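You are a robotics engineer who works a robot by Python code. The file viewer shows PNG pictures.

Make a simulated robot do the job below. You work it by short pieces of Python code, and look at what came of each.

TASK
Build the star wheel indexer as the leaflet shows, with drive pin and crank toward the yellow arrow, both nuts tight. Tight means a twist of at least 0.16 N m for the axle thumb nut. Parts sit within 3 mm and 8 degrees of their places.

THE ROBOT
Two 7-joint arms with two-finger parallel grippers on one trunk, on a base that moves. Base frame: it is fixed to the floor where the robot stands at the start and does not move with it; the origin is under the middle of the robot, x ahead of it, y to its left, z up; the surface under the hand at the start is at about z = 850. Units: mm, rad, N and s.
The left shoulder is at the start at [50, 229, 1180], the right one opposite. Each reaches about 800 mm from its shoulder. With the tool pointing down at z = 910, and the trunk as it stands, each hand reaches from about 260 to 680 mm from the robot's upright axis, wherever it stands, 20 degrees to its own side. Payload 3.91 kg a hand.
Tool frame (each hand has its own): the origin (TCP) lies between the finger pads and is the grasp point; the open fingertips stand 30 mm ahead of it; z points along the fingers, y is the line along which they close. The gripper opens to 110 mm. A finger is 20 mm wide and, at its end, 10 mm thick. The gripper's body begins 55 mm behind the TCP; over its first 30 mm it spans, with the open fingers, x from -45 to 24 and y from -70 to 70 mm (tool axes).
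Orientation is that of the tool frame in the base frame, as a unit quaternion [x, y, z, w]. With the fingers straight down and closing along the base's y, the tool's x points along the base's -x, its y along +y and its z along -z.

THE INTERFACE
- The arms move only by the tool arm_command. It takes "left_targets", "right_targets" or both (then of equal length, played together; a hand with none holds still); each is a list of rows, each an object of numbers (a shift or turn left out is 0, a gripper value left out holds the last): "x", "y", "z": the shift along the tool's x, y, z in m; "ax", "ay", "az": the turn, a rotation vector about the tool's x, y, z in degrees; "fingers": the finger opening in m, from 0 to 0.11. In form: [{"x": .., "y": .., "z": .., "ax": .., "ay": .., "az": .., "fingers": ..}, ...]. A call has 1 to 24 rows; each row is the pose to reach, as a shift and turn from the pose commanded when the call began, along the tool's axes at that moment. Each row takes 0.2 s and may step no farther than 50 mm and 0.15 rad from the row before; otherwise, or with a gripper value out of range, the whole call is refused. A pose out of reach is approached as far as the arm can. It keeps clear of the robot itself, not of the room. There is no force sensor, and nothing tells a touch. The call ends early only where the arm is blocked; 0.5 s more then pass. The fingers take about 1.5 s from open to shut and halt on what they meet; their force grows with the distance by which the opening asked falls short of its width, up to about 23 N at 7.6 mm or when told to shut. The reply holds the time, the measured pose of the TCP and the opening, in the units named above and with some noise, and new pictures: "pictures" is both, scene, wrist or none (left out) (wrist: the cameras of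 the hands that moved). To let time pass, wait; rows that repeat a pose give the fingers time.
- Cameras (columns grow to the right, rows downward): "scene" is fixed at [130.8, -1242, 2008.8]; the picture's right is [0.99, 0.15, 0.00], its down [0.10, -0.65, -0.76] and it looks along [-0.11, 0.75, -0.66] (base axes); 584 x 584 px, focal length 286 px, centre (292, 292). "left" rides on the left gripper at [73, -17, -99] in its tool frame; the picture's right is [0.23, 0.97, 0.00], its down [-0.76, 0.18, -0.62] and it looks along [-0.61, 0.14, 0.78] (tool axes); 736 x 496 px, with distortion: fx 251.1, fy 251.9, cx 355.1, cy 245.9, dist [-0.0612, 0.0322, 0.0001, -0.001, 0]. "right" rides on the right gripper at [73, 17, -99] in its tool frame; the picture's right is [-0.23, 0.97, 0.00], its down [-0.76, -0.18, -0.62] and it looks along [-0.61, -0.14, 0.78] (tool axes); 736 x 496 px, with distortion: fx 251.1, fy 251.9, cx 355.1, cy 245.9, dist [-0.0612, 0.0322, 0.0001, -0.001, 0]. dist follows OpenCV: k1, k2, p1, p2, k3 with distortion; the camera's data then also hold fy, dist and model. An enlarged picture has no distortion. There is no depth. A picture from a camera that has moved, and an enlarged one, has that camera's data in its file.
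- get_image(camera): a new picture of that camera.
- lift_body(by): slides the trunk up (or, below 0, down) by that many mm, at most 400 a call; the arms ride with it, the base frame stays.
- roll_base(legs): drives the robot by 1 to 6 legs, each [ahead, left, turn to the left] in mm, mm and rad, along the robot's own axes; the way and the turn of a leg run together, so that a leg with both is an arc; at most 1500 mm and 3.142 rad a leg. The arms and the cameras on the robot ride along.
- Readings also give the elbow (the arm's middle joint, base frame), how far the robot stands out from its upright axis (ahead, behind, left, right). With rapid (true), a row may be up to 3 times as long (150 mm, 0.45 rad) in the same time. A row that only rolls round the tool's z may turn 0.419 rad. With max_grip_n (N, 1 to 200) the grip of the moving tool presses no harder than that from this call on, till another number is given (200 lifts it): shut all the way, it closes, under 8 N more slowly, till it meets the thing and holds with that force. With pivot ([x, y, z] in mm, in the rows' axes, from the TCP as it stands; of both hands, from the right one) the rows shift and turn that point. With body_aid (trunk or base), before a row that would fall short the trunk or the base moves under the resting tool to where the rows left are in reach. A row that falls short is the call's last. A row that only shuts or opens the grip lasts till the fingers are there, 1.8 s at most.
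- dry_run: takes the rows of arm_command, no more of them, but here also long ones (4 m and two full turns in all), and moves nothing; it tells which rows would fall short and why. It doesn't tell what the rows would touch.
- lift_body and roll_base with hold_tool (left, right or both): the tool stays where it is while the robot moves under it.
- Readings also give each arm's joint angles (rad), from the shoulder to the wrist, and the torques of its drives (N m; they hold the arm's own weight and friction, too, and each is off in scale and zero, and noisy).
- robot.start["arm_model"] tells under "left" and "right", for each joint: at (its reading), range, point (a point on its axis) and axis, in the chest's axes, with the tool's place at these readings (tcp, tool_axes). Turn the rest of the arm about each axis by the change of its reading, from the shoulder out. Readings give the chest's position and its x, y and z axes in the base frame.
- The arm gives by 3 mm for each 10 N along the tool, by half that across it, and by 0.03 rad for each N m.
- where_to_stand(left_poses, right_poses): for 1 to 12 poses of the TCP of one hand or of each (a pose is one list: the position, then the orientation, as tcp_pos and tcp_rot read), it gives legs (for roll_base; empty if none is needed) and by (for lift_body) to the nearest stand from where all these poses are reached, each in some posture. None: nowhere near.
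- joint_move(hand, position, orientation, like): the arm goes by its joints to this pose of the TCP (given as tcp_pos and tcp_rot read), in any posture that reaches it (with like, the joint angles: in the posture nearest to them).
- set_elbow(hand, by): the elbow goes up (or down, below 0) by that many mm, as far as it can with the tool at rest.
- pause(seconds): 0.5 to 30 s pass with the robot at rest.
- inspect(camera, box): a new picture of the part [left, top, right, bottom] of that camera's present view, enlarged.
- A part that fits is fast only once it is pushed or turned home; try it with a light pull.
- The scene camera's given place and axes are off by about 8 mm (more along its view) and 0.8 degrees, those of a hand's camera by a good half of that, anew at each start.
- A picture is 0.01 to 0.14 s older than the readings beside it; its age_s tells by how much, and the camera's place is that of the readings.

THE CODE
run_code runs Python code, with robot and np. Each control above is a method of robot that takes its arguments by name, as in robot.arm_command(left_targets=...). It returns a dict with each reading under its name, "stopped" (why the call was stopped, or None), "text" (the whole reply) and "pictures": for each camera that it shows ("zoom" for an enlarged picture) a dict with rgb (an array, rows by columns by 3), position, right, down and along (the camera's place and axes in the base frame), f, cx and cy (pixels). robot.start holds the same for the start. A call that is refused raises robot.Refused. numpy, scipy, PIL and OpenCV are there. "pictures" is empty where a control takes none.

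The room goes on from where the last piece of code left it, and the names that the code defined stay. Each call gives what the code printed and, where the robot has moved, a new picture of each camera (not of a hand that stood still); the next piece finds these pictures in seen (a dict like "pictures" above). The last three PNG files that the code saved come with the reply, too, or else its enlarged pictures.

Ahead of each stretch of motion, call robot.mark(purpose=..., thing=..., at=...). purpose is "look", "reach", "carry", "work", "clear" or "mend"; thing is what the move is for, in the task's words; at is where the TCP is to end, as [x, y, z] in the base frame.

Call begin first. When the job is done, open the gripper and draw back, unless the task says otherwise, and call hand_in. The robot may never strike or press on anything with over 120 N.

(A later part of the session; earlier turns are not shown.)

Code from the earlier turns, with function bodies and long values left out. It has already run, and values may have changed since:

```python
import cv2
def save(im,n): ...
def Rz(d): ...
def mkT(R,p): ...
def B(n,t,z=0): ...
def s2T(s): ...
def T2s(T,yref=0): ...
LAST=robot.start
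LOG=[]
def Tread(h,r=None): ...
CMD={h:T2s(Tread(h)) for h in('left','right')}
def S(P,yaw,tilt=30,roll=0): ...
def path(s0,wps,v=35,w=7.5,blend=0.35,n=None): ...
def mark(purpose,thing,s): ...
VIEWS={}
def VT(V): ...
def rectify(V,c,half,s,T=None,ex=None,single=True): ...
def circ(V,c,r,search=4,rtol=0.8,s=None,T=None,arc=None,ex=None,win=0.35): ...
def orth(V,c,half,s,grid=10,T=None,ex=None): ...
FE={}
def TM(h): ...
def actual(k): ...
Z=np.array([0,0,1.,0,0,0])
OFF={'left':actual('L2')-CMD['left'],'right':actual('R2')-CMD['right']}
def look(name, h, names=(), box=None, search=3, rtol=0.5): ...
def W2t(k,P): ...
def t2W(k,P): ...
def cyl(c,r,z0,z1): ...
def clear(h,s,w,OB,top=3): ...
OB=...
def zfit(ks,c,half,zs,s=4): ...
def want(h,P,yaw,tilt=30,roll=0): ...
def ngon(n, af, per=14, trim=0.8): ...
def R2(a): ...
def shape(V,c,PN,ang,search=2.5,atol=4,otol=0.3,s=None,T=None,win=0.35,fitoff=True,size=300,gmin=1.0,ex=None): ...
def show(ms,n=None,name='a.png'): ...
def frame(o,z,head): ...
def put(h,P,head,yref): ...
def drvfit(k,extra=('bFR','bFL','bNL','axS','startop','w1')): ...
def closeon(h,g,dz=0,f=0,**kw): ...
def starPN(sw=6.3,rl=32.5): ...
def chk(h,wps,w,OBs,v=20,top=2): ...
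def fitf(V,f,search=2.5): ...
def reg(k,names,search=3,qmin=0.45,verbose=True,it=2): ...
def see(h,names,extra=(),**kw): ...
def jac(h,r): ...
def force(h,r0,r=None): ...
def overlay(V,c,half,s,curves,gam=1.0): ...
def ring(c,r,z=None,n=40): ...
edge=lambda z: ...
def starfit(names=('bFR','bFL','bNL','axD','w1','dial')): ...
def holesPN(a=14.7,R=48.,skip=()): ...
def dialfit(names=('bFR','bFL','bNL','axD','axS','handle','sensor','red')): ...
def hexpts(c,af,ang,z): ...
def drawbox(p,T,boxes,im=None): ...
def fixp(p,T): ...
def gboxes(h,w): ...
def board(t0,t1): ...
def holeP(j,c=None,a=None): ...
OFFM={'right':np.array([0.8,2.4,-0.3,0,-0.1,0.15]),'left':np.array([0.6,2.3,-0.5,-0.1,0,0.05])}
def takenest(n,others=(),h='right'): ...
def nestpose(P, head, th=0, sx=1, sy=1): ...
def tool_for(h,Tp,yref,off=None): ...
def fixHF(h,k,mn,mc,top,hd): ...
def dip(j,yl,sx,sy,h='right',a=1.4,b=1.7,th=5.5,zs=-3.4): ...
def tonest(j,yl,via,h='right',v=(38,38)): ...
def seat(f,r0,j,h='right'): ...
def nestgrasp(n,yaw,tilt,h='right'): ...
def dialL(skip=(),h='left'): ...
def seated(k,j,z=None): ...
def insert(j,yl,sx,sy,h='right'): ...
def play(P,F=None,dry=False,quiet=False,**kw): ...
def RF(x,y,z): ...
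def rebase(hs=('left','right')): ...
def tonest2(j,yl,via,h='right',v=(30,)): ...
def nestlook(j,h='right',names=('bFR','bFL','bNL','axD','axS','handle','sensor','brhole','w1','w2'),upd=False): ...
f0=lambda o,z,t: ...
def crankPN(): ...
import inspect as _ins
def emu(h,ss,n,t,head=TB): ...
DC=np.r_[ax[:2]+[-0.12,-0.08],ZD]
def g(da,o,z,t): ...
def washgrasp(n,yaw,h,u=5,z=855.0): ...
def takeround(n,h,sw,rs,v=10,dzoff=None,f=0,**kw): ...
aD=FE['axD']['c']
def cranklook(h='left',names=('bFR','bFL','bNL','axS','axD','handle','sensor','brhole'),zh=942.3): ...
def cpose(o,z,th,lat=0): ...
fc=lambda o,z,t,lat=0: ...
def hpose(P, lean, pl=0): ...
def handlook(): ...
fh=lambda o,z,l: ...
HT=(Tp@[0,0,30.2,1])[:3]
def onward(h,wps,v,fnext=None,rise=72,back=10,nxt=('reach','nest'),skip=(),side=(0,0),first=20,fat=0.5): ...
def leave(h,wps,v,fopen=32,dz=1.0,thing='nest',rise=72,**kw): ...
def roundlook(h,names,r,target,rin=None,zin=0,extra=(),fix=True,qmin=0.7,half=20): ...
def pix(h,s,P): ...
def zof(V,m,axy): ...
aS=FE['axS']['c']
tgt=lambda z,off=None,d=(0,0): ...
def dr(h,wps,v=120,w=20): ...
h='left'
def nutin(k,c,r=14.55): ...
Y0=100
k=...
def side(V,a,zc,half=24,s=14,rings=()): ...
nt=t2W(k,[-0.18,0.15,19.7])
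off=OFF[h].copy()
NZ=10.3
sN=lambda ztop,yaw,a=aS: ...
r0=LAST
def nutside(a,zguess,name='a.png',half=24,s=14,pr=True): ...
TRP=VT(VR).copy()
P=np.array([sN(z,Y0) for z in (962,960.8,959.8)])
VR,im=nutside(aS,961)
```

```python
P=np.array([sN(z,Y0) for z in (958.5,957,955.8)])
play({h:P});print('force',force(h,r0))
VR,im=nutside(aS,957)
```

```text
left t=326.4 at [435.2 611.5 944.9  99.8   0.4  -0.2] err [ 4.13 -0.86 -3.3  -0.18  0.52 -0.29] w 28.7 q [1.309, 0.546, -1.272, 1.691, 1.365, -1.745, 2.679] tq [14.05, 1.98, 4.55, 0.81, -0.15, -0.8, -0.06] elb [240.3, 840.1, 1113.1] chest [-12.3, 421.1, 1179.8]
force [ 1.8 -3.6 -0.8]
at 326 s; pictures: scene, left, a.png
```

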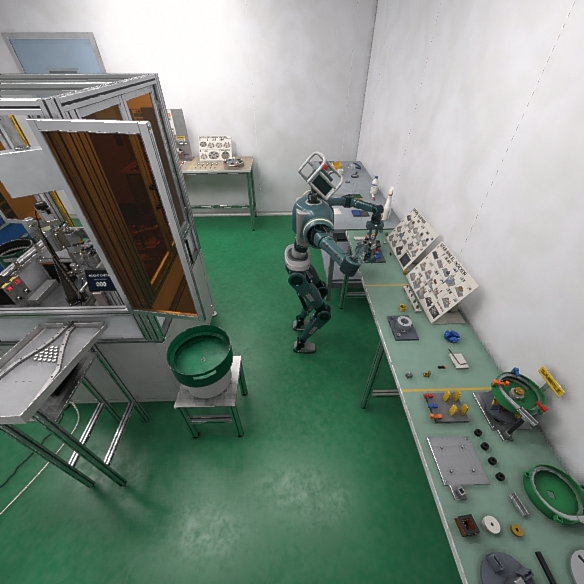

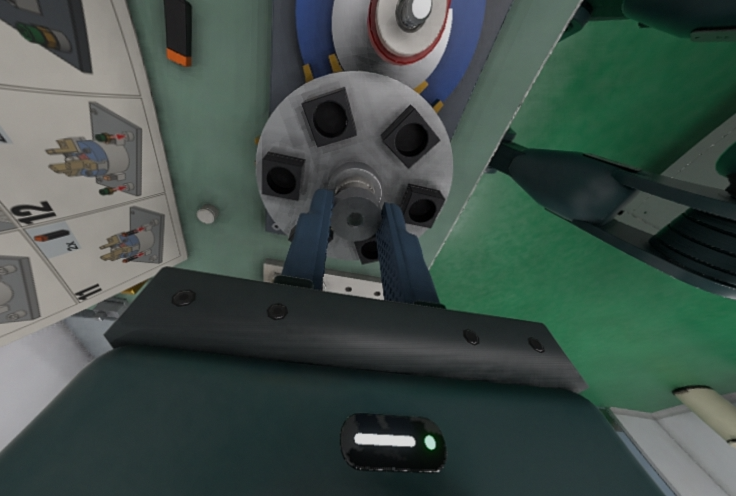

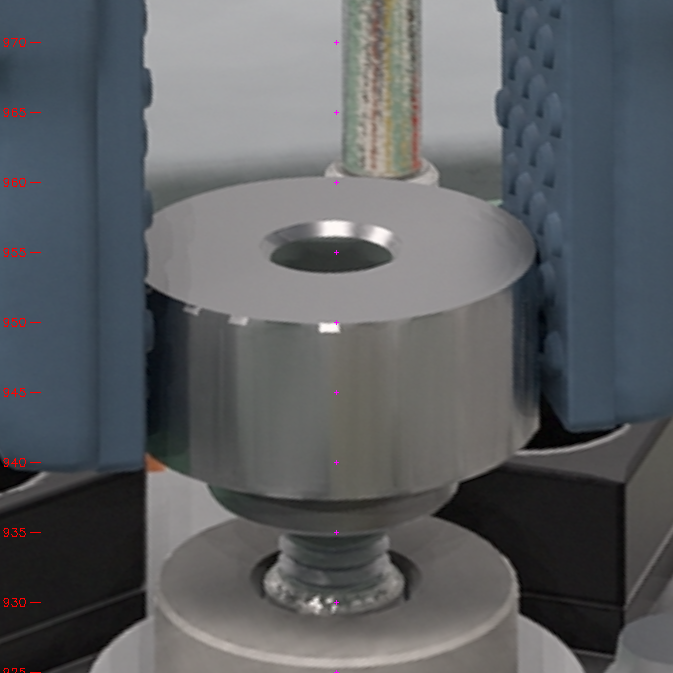

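```python
off[:2]=[3.9,-0.2]
P=np.array([sN(z,Y0) for z in (954.6,953.3,952.2)])
play({h:P});print('force',force(h,r0))
VR,im=nutside(aS,953)
```

```text
left t=327.1 at [435.3 611.5 944.9  99.8   0.4  -0.3] err [ 4.47 -0.01  0.3  -0.18  0.45 -0.38] w 28.5 q [1.309, 0.546, -1.272, 1.691, 1.363, -1.745, 2.679] tq [10.46, 0.09, 2.83, 0.84, 0.04, -0.11, 0.09] elb [240.3, 840.1, 1113.1] chest [-12.6, 421.2, 1179.9]
force [ 0.7 -0.2  6.8]
at 327 s; pictures: scene, a.png
```

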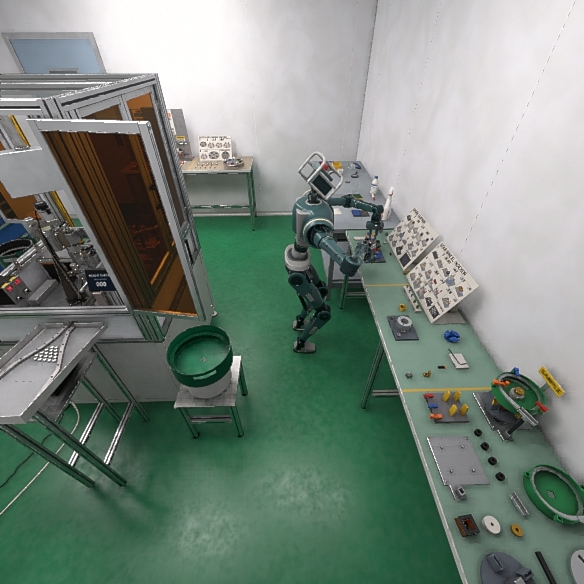

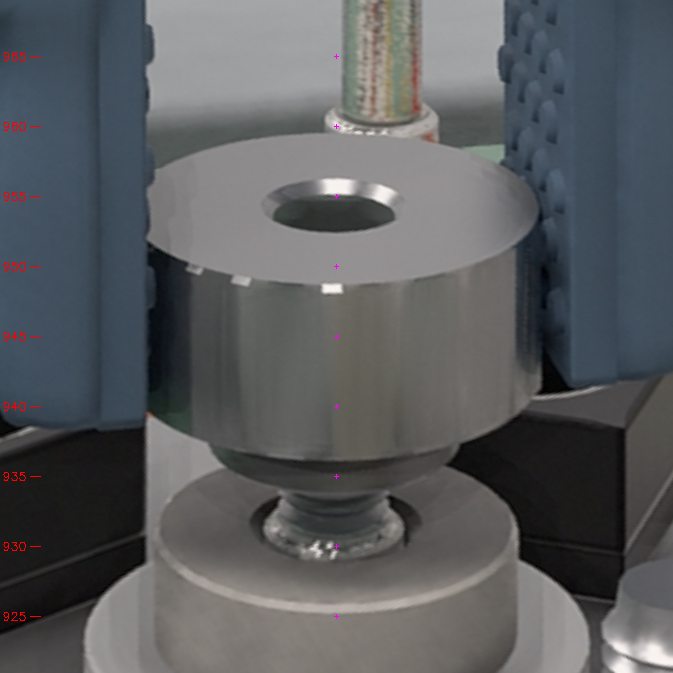

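```python
def rollP(h,deg,step=23.5,s0=None):
    s0=CMD[h] if s0 is None else s0;T0=s2T(s0);a=abs(deg)
    n=int(np.ceil(a/step+0.9));wv=np.ones(n);wv[0]=wv[-1]=0.55 if n>2 else 1;az=np.cumsum(wv)/wv.sum()*deg
    assert np.abs(np.diff(np.r_[0,az])).max()<23.95
    return np.array([T2s(T0@mkT(Rz(x),[0,0,0]),s0[3]-x) for x in az])
def tq7(h,n=12):
    return np.mean([robot.get_image(camera='scene')[h+'_joint torques'] for _ in range(n)],0).round(3)
r=robot.get_image(camera='scene');print(list(r.keys()))
```

```text
['stopped', 'text', 'taken', 'pictures']
at 327 s; pictures: none, as the robot has not moved
```

```python
play({h:rollP(h,315)});print('force',force(h,r0))
VR,im=nutside(aS,953)
```

```text
left t=330.5 at [ 434.5  611.9  943.1 -214.9   -0.1    0. ] err [ 3.73  0.36 -1.5   0.09  0.02  0.05] w 28.5 q [1.459, 0.565, -1.491, 1.681, 1.48, -1.604, -2.798] tq [12.25, 0.8, 3.99, -0.04, -0.22, -0.07, -0.03] elb [244.0, 842.8, 1154.0] chest [-12.1, 419.6, 1185.1]
force [-0.7 -1.2  3.4]
at 331 s; pictures: scene, left, a.png
```

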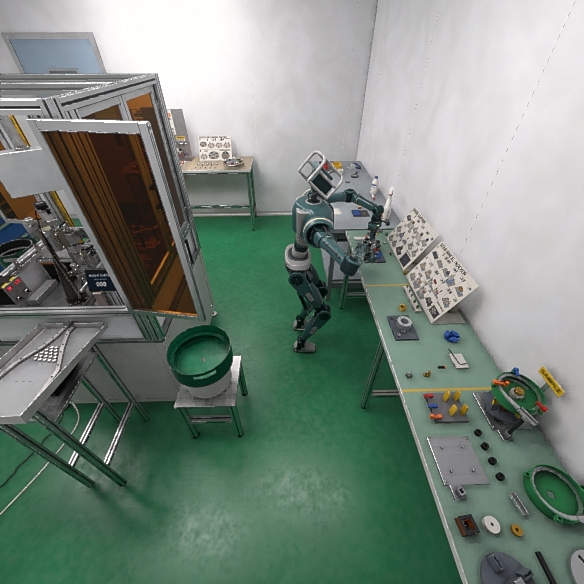

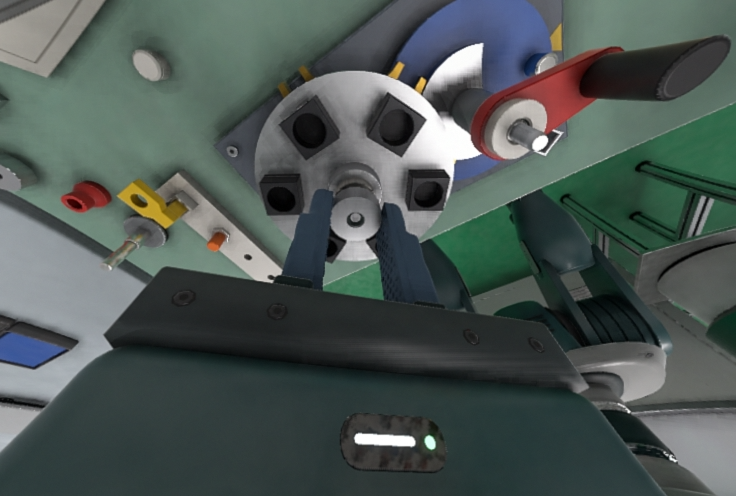

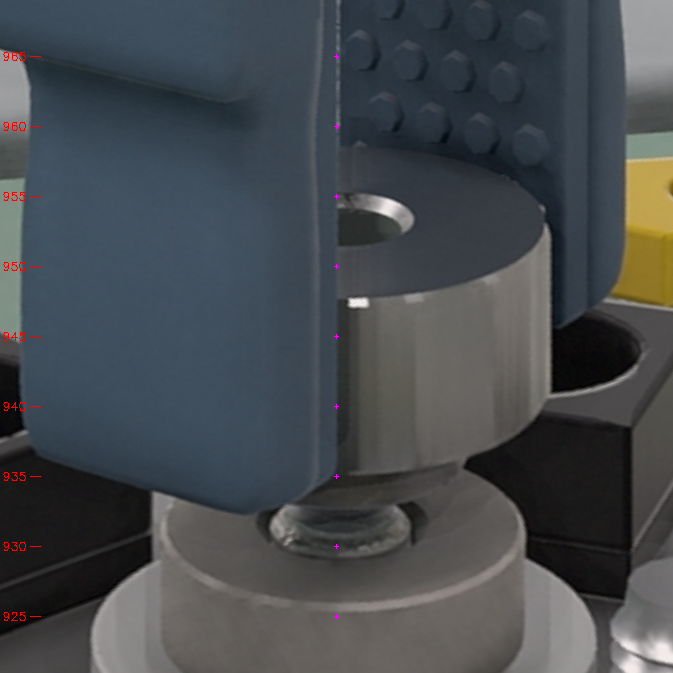

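```python
def regrip(h,deg,dz=-1.1,op=35,dxy=(0,0),**kw):
    s0=CMD[h].copy();R=rollP(h,-deg);e=R[-1].copy();e[2]+=dz;e[:2]+=dxy
    P=np.vstack([[s0],R,[e],[e]]);F=[op]+[None]*(len(R)+1)+[0]
    return play({h:P},{h:F},quiet=True,**kw)
def stroke(h,deg,step=23.5):
    r=play({h:rollP(h,deg,step)},quiet=True);m=T2s(Tread(h),CMD[h][3])
    print('t %.1f'%r['clock'],'at',m.round(1),'err',(m-CMD[h]).round(2),'w',r[h+'_width'],'tq',r[h+'_joint torques'],'F',force(h,r0))
ims=[]
for i in range(2):
    r=regrip(h,315,dz=-0.4 if i==0 else -1.1);print('regrip w',r['left_width'],T2s(Tread(h),CMD[h][3]).round(1),r['left_joint torques'])
    VR,im=nutside(aS,951,None);ims.append(im)
    stroke(h,315)
VR,im=nutside(aS,951,None);ims.append(im);save(np.hstack(ims),'a.png')
```

```text
regrip w 29.4 [434.7 611.1 941.5 100.4   0.2  -0.1] [13.58, 0.14, 4.48, 1.75, 0.35, -0.13, -0.03]
t 338.3 at [ 434.5  611.7  940.8 -215.    -0.2   -0.2] err [ 3.66  0.17 -3.4  -0.02 -0.05 -0.17] w 29.4 tq [14.45, 0.26, 5.24, 1.04, 0.29, -0.25, 0.01] F [ 1.8 -0.5 -2.1]
regrip w 28.4 [434.6 612.1 940.8 100.6   0.   -0.2] [12.8, 0.16, 4.36, 1.75, 0.52, -0.27, 0.01]
t 346.6 at [ 434.3  610.8  940.1 -214.9   -0.1    0.1] err [ 3.51 -0.8  -3.    0.09  0.05  0.16] w 28.4 tq [16.73, -0.17, 7.12, 1.2, -0.15, 0.61, -0.08] F [-2.   1.6 -5.4]
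at 347 s; pictures: scene, left
```

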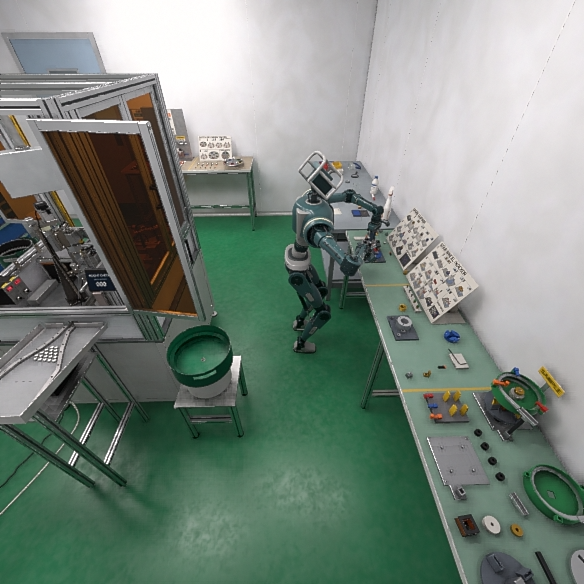

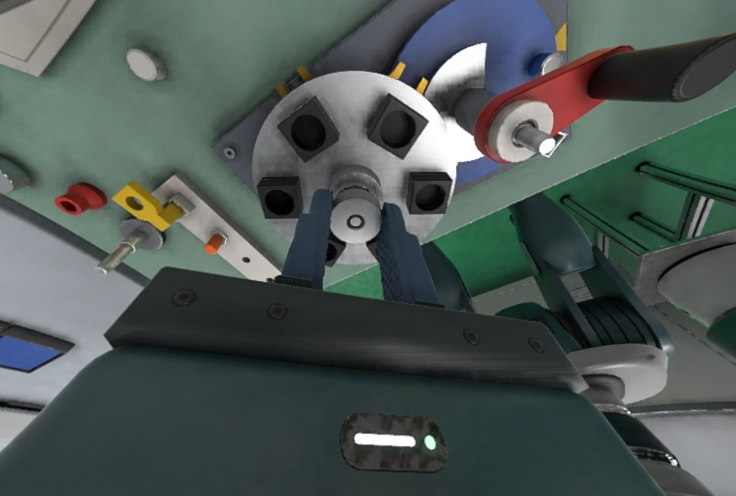

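```python
save(np.hstack([cv2.resize(x,(500,500),interpolation=cv2.INTER_AREA) for x in ims]),'b.png')
```

```text
at 347 s; pictures: b.png
```

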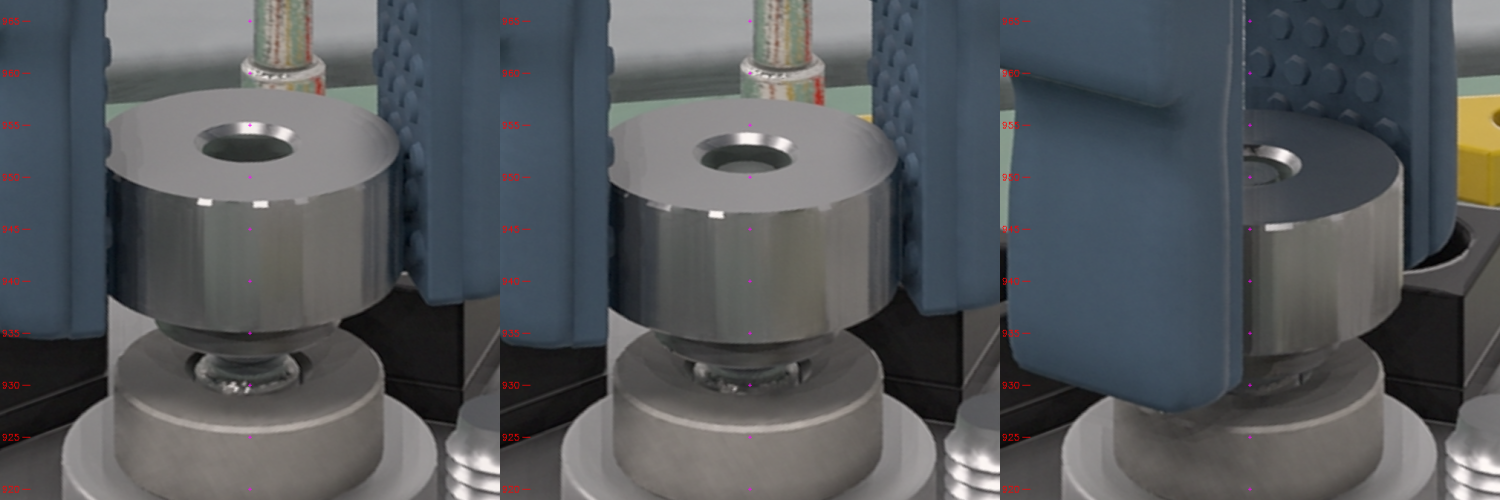

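```python
ims=[]
for i in range(2):
    r=regrip(h,315,dz=-1.4 if i==0 else -1.1);print('regrip w',r['left_width'],T2s(Tread(h),CMD[h][3]).round(1),r['left_joint torques'])
    VR,im=nutside(aS,950,None);ims.append(im)
    stroke(h,315)
VR,im=nutside(aS,950,None);ims.append(im)
save(np.hstack([cv2.resize(x,(500,500),interpolation=cv2.INTER_AREA) for x in ims]),'b.png')
```

```text
regrip w 29.3 [434.7 610.7 940.2 100.2   0.    0. ] [13.71, 0.52, 4.77, 0.92, 0.04, 0.0, 0.01]
t 355.0 at [ 433.6  611.6  937.  -215.2   -0.2    0.2] err [ 2.75  0.02 -4.7  -0.17 -0.06  0.19] w 29.3 tq [16.42, 0.39, 6.75, 0.67, 0.04, -0.13, 0.06] F [ 0.4 -0.7 -6.2]
regrip w 28.2 [434.3 610.6 940.1 100.4   0.1   0.2] [12.59, 0.64, 4.54, 1.17, -0.21, 0.25, 0.04]
t 363.4 at [ 434.7  611.   938.3 -214.3   -0.2   -0.2] err [ 3.86 -0.53 -2.3   0.7  -0.05 -0.17] w 29.1 tq [13.16, 0.11, 5.44, 0.8, 0.13, 0.19, -0.25] F [-0.   0.8 -0.1]
at 363 s; pictures: scene, b.png
```

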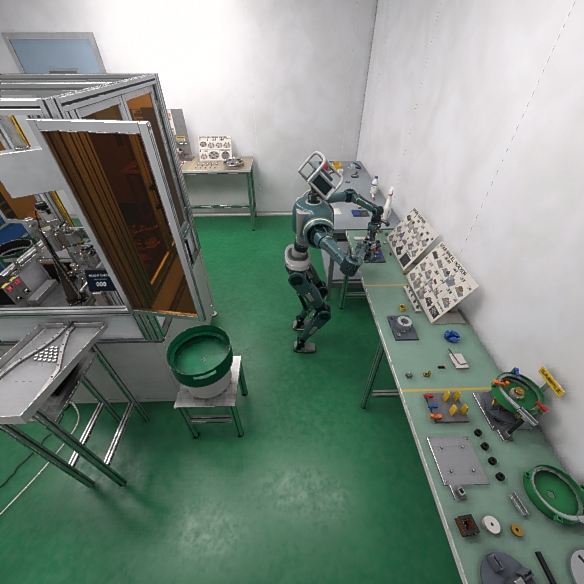

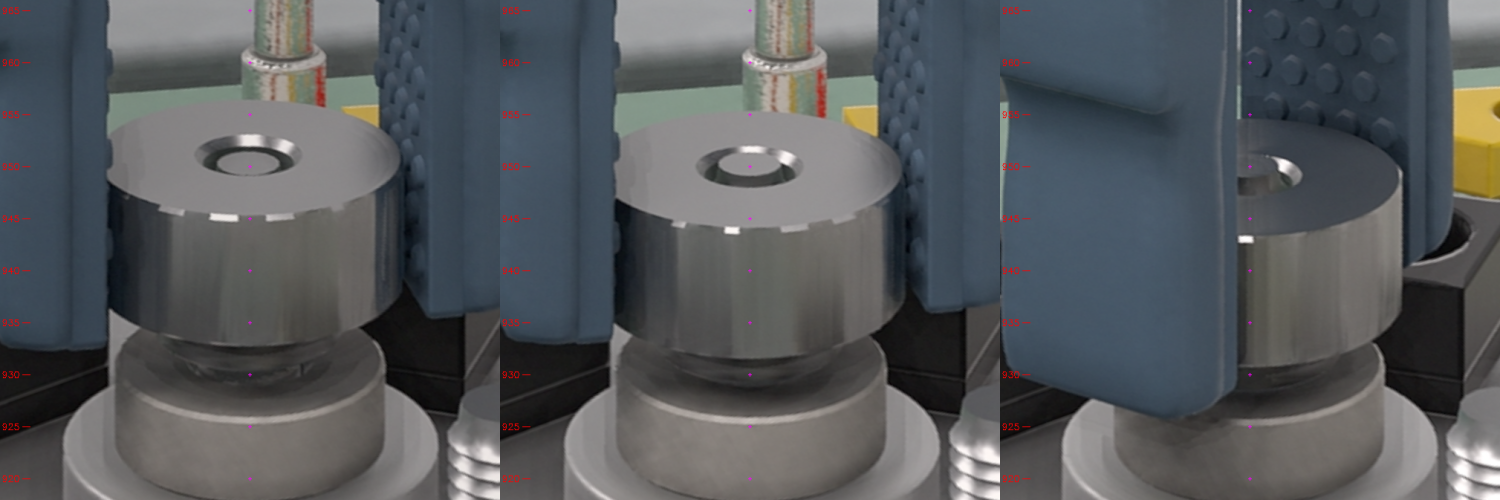

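```python
def rd(n=3,h='left'):
    global LAST
    L=[]
    for i in range(n):
        r=robot.pause(seconds=0.5);L.append(r[h+'_joint torques']);LAST=r
        print(r[h+'_joint torques'],r[h+'_width'],r[h+'_joint angles'][6],(T2s(Tread(h),CMD[h][3])-CMD[h])[3].round(2))
    print('mean',np.mean(L,0).round(3))
rd(3)
free=[x[1]['left_joint torques'][6] for x in LOG[-45:-10]];print(np.mean(free),np.std(free))
V=look('L200',h,[dict(c=np.r_[aS[:2],949.3],r=19),dict(c=DC,r=70),'axD','bFL','sensor','brhole']);reg('L200',['axD','bFL','sensor','brhole'],qmin=0.6)
save(orth(V,np.r_[aS[:2],949.3],20,18,0),'b.png')
for j in (0,1,4,5):seated('L200',j,13.9)
```

```text
[13.82, -0.02, 5.12, 0.4, -0.04, 0.09, -0.18] 29.0 -2.784 0.67
[13.75, 0.33, 5.11, 0.65, -0.07, 0.06, -0.18] 29.0 -2.784 0.67
[14.25, 0.03, 5.42, 0.61, -0.05, 0.11, -0.19] 29.0 -2.784 0.67
mean [13.94   0.113  5.217  0.553 -0.053  0.087 -0.183]
0.0077142857142857135 0.03554359209162054
L200 reg [ 0.7 -0.2 -1.7  0.6  0.4  0.1] {'axD': (0.3, np.float64(0.95)), 'bFL': (0.6, np.float64(0.87)), 'brhole': (0.6, np.float64(0.78))} off [ 3.24  0.26 -3.42  0.55 -0.09 -0.12]
nest 0 r 48.07 head 0.37 own 0.66 off -0.05 q 1.00
nest 1 r 48.22 head -0.39 own -0.81 off 0.03 q 0.98
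nest 4 r 47.54 head 1.09 own -0.52 off 0.01 q 0.96
nest 5 r 48.12 head 0.42 own -0.50 off -0.05 q 0.81
at 365 s; pictures: scene, b.png
```

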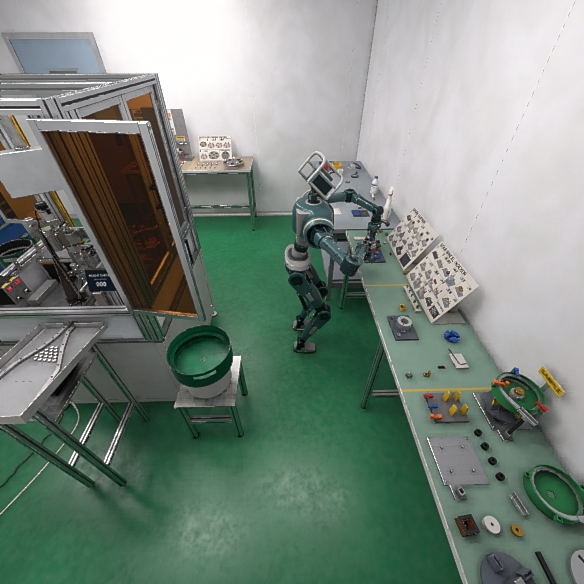

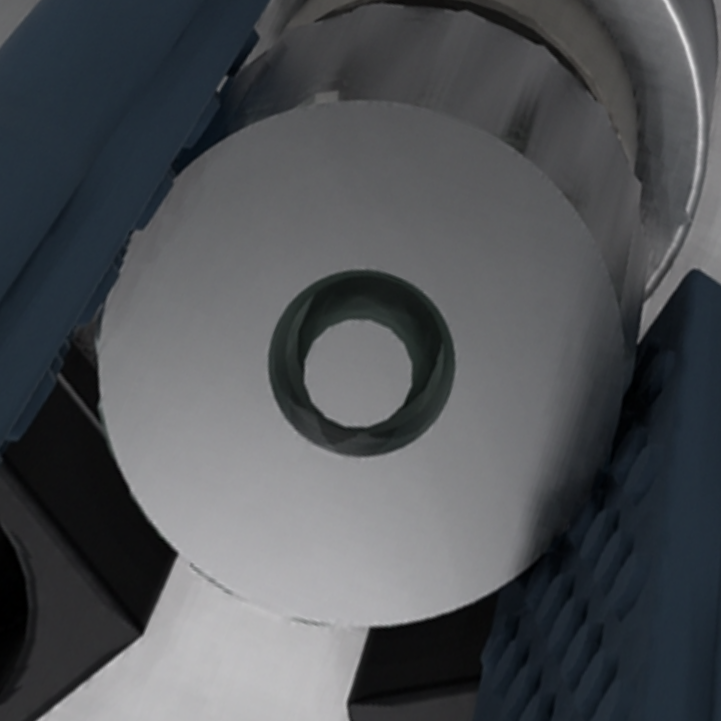

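```python
print(LAST["left joints allow a turn about the tool's z of"])
VR,im0=nutside(aS,950,None)
play({h:rollP(h,12,step=6)});rd(2)
VR,im1=nutside(aS,950,None)
V=look('L201',h,[dict(c=np.r_[aS[:2],949.3],r=19),'axD','bFL','sensor','brhole']);reg('L201',['axD','bFL','sensor','brhole'],qmin=0.6)
save(np.hstack([im0,im1]),'a.png');save(np.hstack([orth(VIEWS[x],np.r_[aS[:2],949.3],22,16,0) for x in('L200','L201')]),'b.png')
```

```text
Traceback (most recent call last):
  File "code161", line 1, in <module>
    print(LAST["left joints allow a turn about the tool's z of"])
          ~~~~^^^^^^^^^^^^^^^^^^^^^^^^^^^^^^^^^^^^^^^^^^^^^^^^^^
KeyError: "left joints allow a turn about the tool's z of"
at 365 s; pictures: none, as the robot has not moved
```

```python
print(play({h:rollP(h,12,step=6)},dry=True)['text'][:200])
VR,im0=nutside(aS,950,None)
play({h:rollP(h,12,step=6)});rd(2)
VR,im1=nutside(aS,950,None)
V=look('L201',h,[dict(c=np.r_[aS[:2],949.3],r=19),'axD','bFL','sensor','brhole']);reg('L201',['axD','bFL','sensor','brhole'],qmin=0.6)
save(np.hstack([im0,im1]),'a.png');save(np.hstack([orth(VIEWS[x],np.r_[aS[:2],949.3],22,16,0) for x in('L200','L201')]),'b.png')
```

```text
3 rows; every row is in reach
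every row is in reach
left t=365.7 at [ 434.5  612.4  937.7 -226.5   -0.2   -0.1] err [ 3.65  0.82 -2.9   0.48 -0.02 -0.07] w 28.9 q [1.475, 0.565, -1.517, 1.681, 1.491, -1.585, -2.997] tq [13.87, 0.12, 5.29, 0.12, -0.19, 0.03, -0.07] elb [243.6, 841.6, 1154.4] chest [-13.0, 420.0, 1180.2]
[14.13, 0.0, 5.17, 0.31, -0.14, 0.04, 0.0] 28.6 -2.997 0.48
[13.91, 0.1, 5.21, 0.31, -0.11, 0.07, -0.01] 28.6 -2.997 0.48
mean [14.02   0.05   5.19   0.31  -0.125  0.055 -0.005]
L201 reg [-1.1  0.2 -0.9 -0.3 -0.4 -0.6] {'axD': (0.2, np.float64(0.95)), 'bFL': (0.3, np.float64(0.95)), 'sensor': (0.7, np.float64(0.73)), 'brhole': (0.4, np.float64(0.95))} off [ 3.99 -0.13 -3.31  0.46 -0.01  0.  ]
at 367 s; pictures: scene, left, a.png, b.png
```

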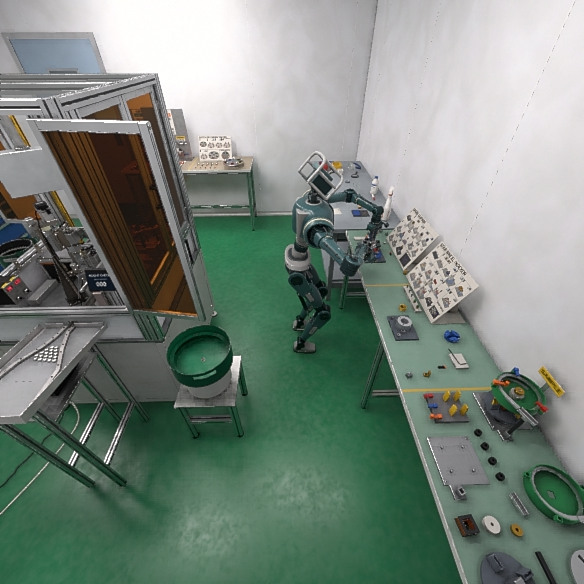

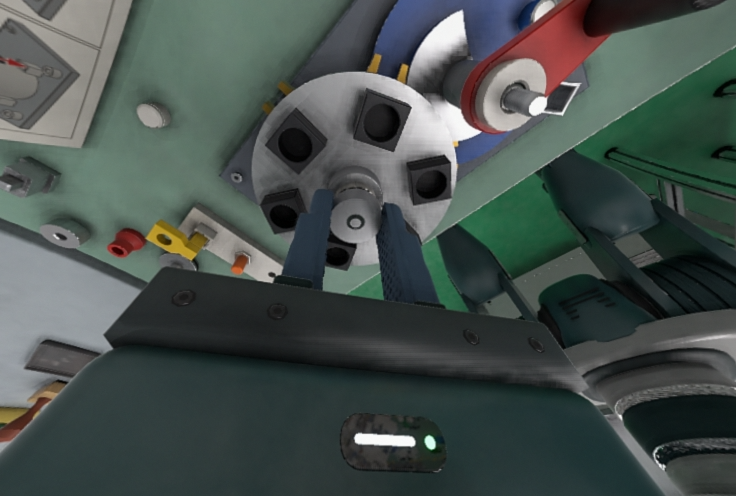

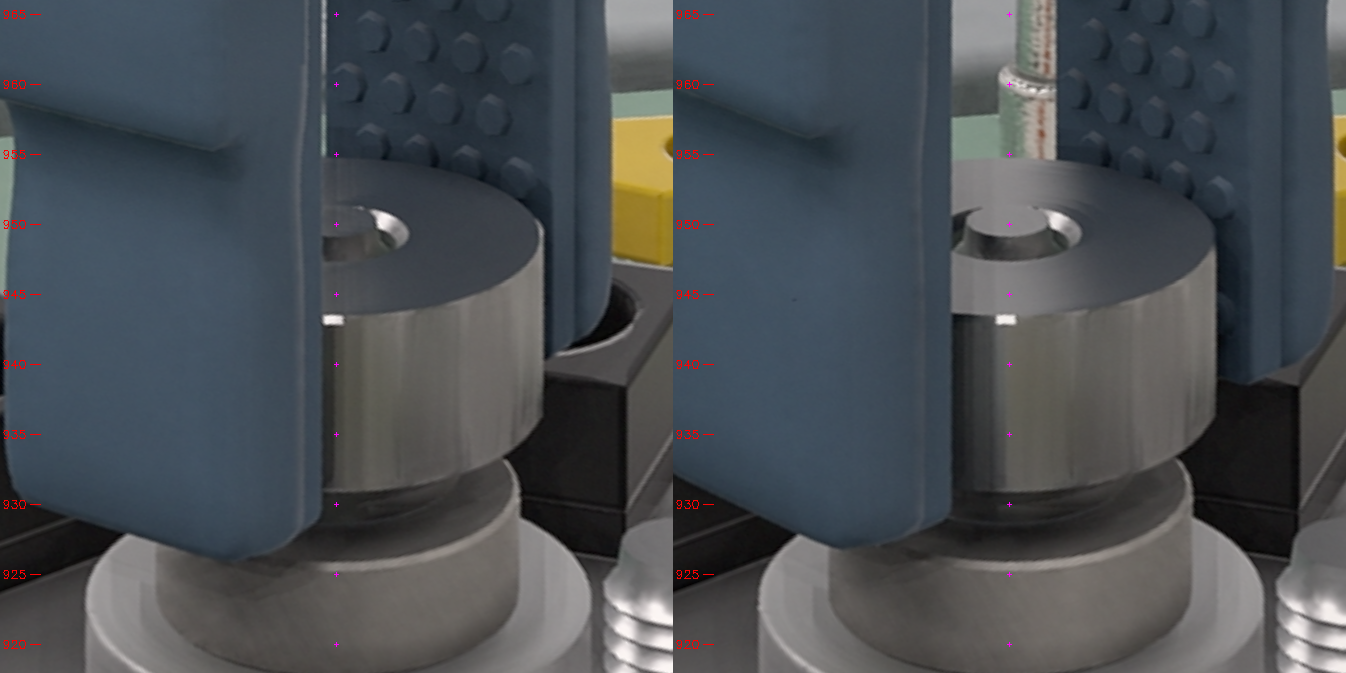

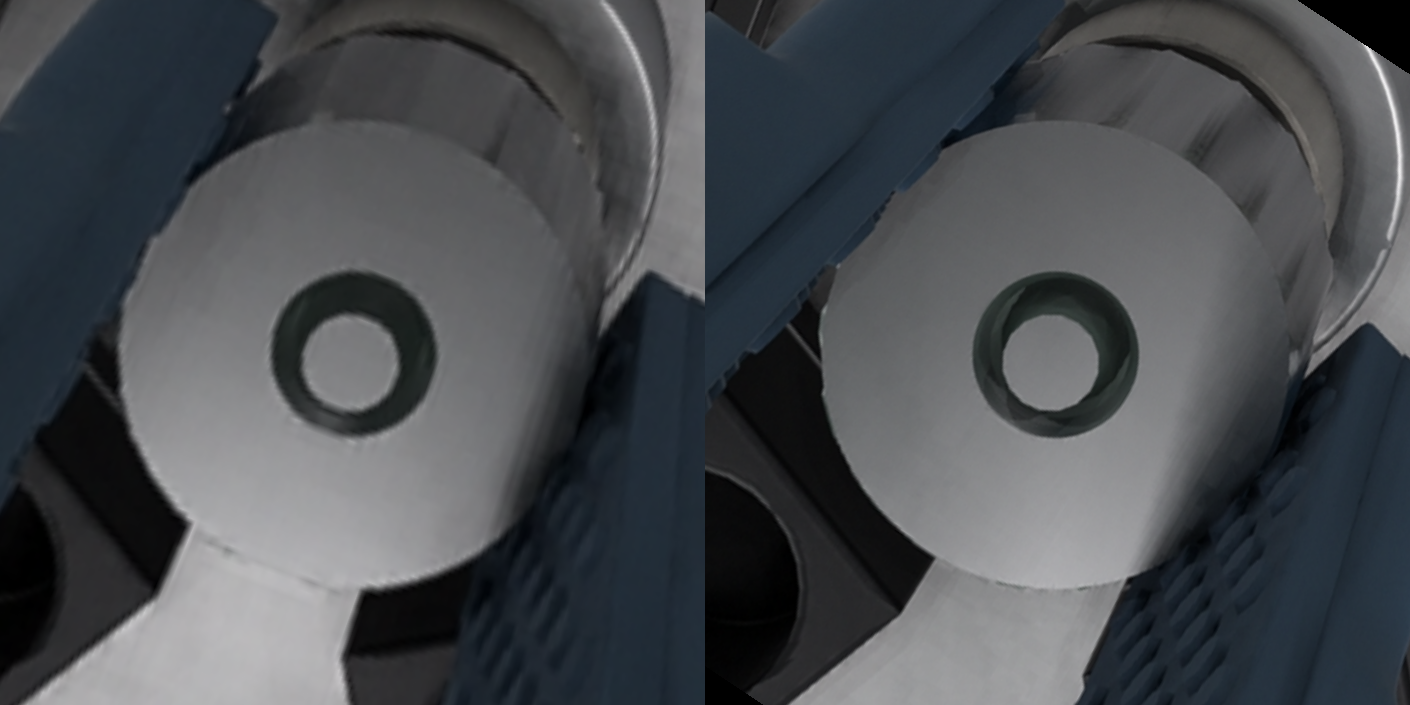

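```python
OB['axS']=np.vstack([cyl(aS,5,920,950.4),cyl(aS,18,912,925),cyl(aS,15,925,949.5)])
OFF[h]=np.array([3.7,0.2,-3,0,0,0]);OFFM['left']=np.array([3.0,-0.3,-3.2,0.1,0.05,0.1])
yn=-135
sn=S(np.r_[FE['nut2']['c'][:2],855.3],yn,0)
via=S(np.r_[B(590,640)[:2],990],-185,0)-OFFM[h];via2=S(np.r_[FE['nut2']['c'][:2]+[-5,-10],960],-142,0)-OFFM[h]
W=[via,via2,sn+24*Z-OFFM[h]]
print(dr(h,[CMD[h]+45*Z]+W+[sn-OFFM[h]],v=60,w=10))
leave(h,W,[40,40,22],fopen=36,dz=0,thing='thumb nut',rise=42,back=0,fnext=44,nxt=('reach','thumb nut'))
k,V=see(h,['nut2','red','brhole','sensor','bFL','axS'],[dict(c=FE['nut2']['c'],r=19)],qmin=0.6)
m=circ(V,FE['nut2']['c'],14.6,2,0.5);m2=circ(V,m['c'],5.15,1,0.4);show(dict(o=m,i=m2));print(actual(k),sn)
VR,im=nutside(aS,948,None,half=20,s=22);save(side(VR,aS,938,20,22,[(ring(aS,8.7,932.3),(255,255,0)),(ring(aS,12.6,931.5),(0,255,0)),(ring(aS,14.6,949.3),(0,255,255))]),'b.png')
```

```text
every row is in reach
clearance [((14.9, 'nut2', 'tip1'), 18), ((20.8, 'axS', 'tip1'), 2), ((21.4, 'nut2', 'tip-1'), 17)] 19
left t=371.5 at [ 538.6  895.7  877.7 -135.     0.     0.3] err [ 4.27 -1.02 -4.8   0.13  0.07  0.36] w 43.4 q [1.388, 0.559, -1.45, 0.602, 1.468, -1.452, -2.47] tq [16.26, 1.15, 2.18, 0.93, -0.09, 0.11, 0.06] elb [246.7, 842.8, 1136.5] chest [-13.0, 420.1, 1179.8]
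L208 reg [ 1.5 -0.5 -0.6  0.3  0.  -0.1] {'nut2': (0.5, np.float64(1.0)), 'red': (1.1, np.float64(0.72))} off [ 4.26 -0.35 -6.1   0.22  0.06  0.41]
o [537.33 896.37 865.6 ] r/off 14.64 q 1.00 
i [537.33 896.37 865.6 ] r/off 5.16 q 0.98 
[ 538.59253588  896.38286579  876.40018481 -134.88452271    0.00860349    0.31329291] [ 537.32839737  896.42978951  855.3        -135.            0.            0.        ]
at 372 s; pictures: scene, left, a.png, b.png
```

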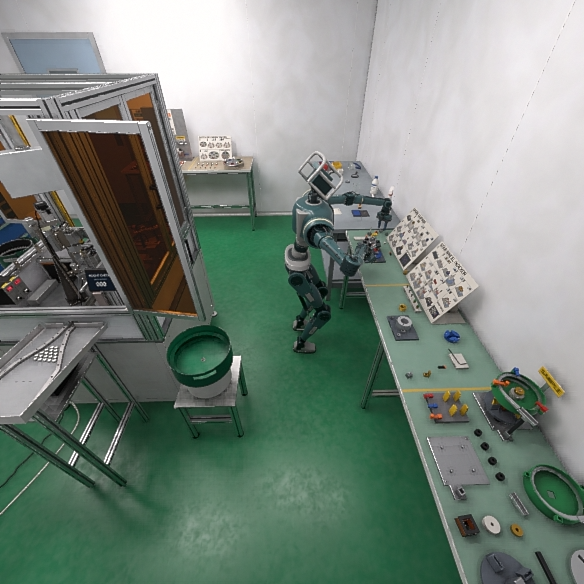

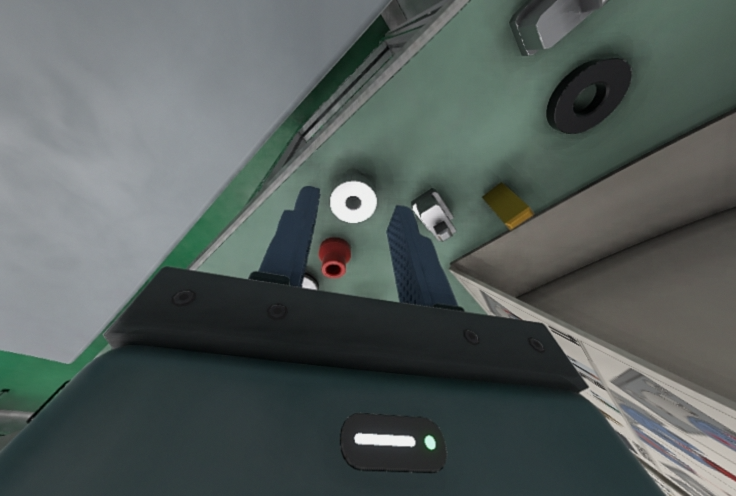

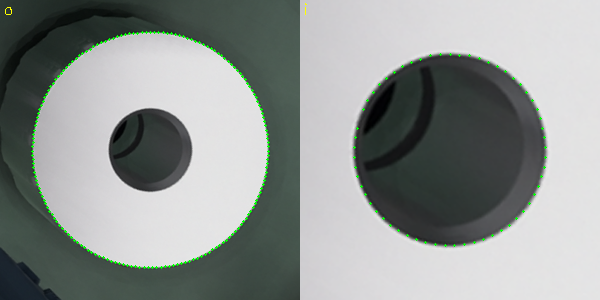

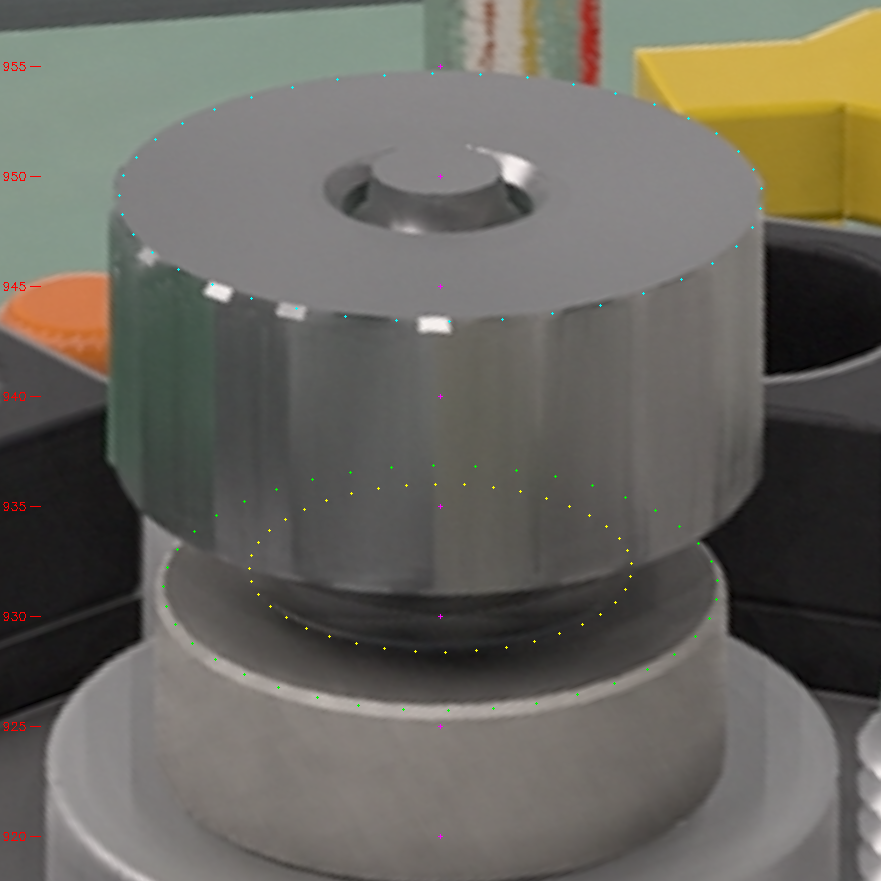

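```python
sn=S(np.r_[FE['nut2']['c'][:2],855.6],yn,0)
OFF[h]=np.array([3.9,-0.5,-4.7,0.3,0,0.05])
s1=sn-OFF[h];s1[3:]=CMD[h][3:]
play({h:path(CMD[h],[s1],10)})
V=look('L210',h,[dict(c=FE['nut2']['c'],r=19)]);V['Tr']=V['tcp']@TM(h);k='L210';V['Tr'][2,3]-=0.4
m,mo=nutin(k,FE['nut2']['c']);g=W2t(k,m['c']);print(actual(k));assert np.hypot(*g[:2])<4
s=CMD[h].copy();R_=s2T(s)[:3,:3];s[:3]+=R_[:,0]*g[0]*0.85+R_[:,1]*g[1]*0.85
play({h:np.array([s,s])},{h:[None,0]})
V=look('L211',h,[dict(c=FE['nut2']['c'],r=19)]);V['Tr']=V['tcp']@TM(h);k='L211';V['Tr'][2,3]-=0.4
m,mo=nutin(k,FE['nut2']['c']);show(dict(a=m,b=mo));G2=W2t(k,m['c'])
```

```text
left t=372.6 at [ 536.6  896.6  857.6 -135.     0.     0.3] err [ 3.17 -0.32 -2.7   0.13  0.07  0.36] w 43.4 q [1.354, 0.543, -1.443, 0.569, 1.463, -1.419, -2.491] tq [16.44, 1.13, 2.11, 0.41, -0.11, 0.11, -0.02] elb [246.5, 836.0, 1122.8] chest [-12.9, 420.0, 1179.8]
nut in tool [-1.07  1.11 21.6 ] r 5.17 14.68 q 1.0 1.0
[ 536.60135236  896.61214129  857.20029986 -134.97181506    0.01809714    0.25553451]
left t=373.5 at [ 536.9  895.3  857.5 -134.8   -0.1    0.1] err [ 3.42 -0.3  -2.8   0.28 -0.1   0.16] w 29.2 q [1.354, 0.536, -1.443, 0.557, 1.463, -1.424, -2.492] tq [16.68, 0.71, 1.92, 0.34, -0.03, 0.07, -0.02] elb [245.5, 837.5, 1124.2] chest [-13.1, 420.2, 1179.8]
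nut in tool [-0.3   0.15 21.5 ] r 5.16 14.66 q 1.0 0.9
a [536.77 895.03 865.6 ] r/off 5.16 q 1.00 
b [536.77 895.02 865.6 ] r/off 14.66 q 0.90
at 374 s; pictures: scene, left, a.png
```

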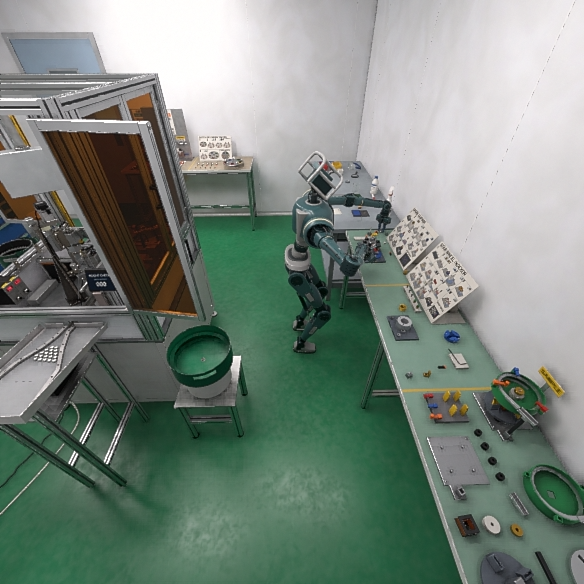

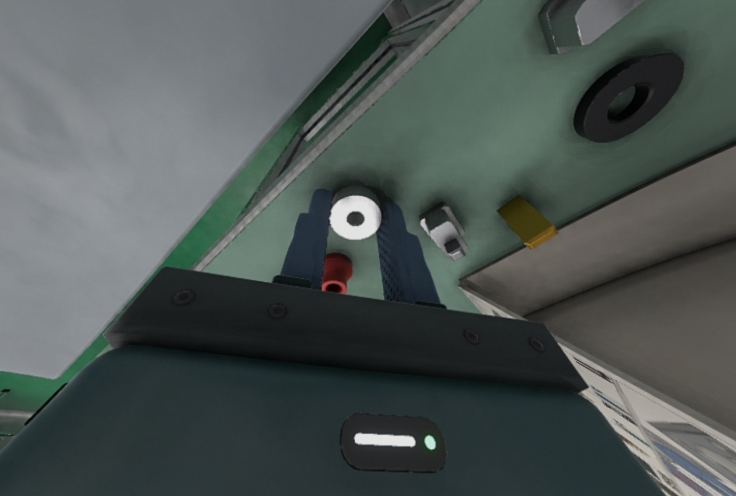

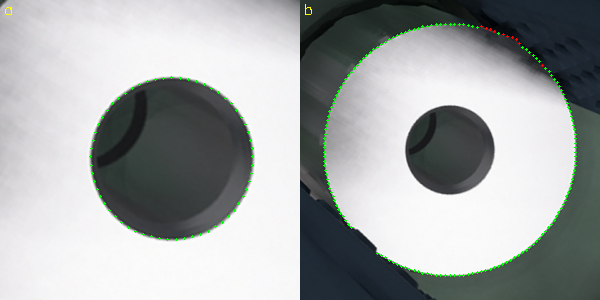

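```python
NZ=8.5;OB.pop('nut2');FE['nut2_old']=FE.pop('nut2')
s0=CMD[h].copy();offm=np.array([4.1,-1.0,-2.7,0.0,0.1,-0.08])
s1=S(np.r_[aD[:2],989-NZ],Y0,0)-offm
w1=s0+35*Z;w1[3]+=5
w2_=S(np.r_[B(630,740)[:2],975],-80,0)-offm;w3=S(np.r_[aD[:2]+[1,12],1008],82,0)-offm
P=path(s0,[w1,w2_,w3,s1],[18,35,40,14],w=8.2)
print([(s+offm)[:4].round(0) for s in P[::2]]);print(min(clear(h,s+offm,30,OB,1)[0] for s in P))
pc=min((round(float(np.linalg.norm(x-(s[:3]+offm[:3]),axis=1).min()),1),kk) for s in P[1:-3] for kk,x in OB.items());print(pc);assert pc[0]>22
mark('carry','thumb nut',s1-17*Z);play({h:P});OFF[h]=offm.copy()
k,V=see(h,['bFR','bFL','bNL','axS','disc2'],[dict(c=np.r_[aD[:2],989],r=19),dict(c=np.r_[aD[:2],950],r=19),dict(c=HT,r=12),dict(c=np.array([413,468,880.]),r=22)],qmin=0.6)
print(actual(k)[:3]-aD)
m,mo=nutin(k,t2W(k,[0,0,21.5]))
kR,VR=see('right',['bFR','axD','axS','disc2'],[dict(c=np.r_[aD[:2],972],r=32)],qmin=0.6)
nt=m['c'];save(side(VR,aD,970,26,16,[(ring(nt,14.6),(0,255,0)),(ring(nt-[0,0,17],8.7),(255,255,0)),(ring(aD,3,n=16),(255,0,0))]),'a.png');print(nt)
```

```text
[array([ 538.,  895.,  864., -134.]), array([ 534.,  890.,  896., -127.]), array([ 523.,  872.,  923., -111.]), array([510., 853., 950., -95.]), array([499., 832., 972., -79.]), array([493., 803., 978., -63.]), array([488., 773., 982., -47.]), array([484., 744., 985., -31.]), array([479., 714., 988., -15.]), array([474., 684., 992.,   2.]), array([470., 654., 995.,  18.]), array([465., 624., 998.,  34.]), array([ 460.,  594., 1001.,   50.]), array([ 456.,  564., 1005.,   66.]), array([ 452.,  537., 1004.,   82.]), array([450., 524., 984.,  98.])]
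(16.5, 'axD', 'tip-1')
(37.6, 'axD')
left t=380.8 at [449.8 524.  980.6 100.1  -0.1  -0.1] err [ 3.9   0.39 -2.6   0.14  0.03 -0.17] w 29.2 q [1.513, 0.304, -1.436, 1.532, 1.51, -1.686, 2.815] tq [15.38, 0.42, 5.42, 0.27, 0.06, 0.02, 0.1] elb [286.8, 773.6, 1168.2] chest [-12.4, 420.9, 1182.5]
L210 reg [-0.4 -0.8 -1.6  0.5 -0.3  1.8] {'bFR': (0.6, np.float64(0.97)), 'axS': (1.3, np.float64(0.98)), 'disc2': (2.4, np.float64(0.63))} off [ 3.78 -0.55 -2.73  0.26  0.   -0.16]
[-0.32136935  0.45029099 13.05124887]
nut in tool [-0.57  0.16 21.5 ] r 5.04 14.63 q 0.49 0.72
R211 reg [ 0.3  0.8 -0.6  0.4  0.4 -0.5] {'bFR': (0.6, np.float64(0.83)), 'axD': (0.4, np.float64(0.88)), 'disc2': (1.2, np.float64(0.71))} off [ 0.21  2.89  1.1   0.25 -0.04 -0.39]
[449.44878394 523.62454961 988.97422977]
at 381 s; pictures: scene, left, a.png
```

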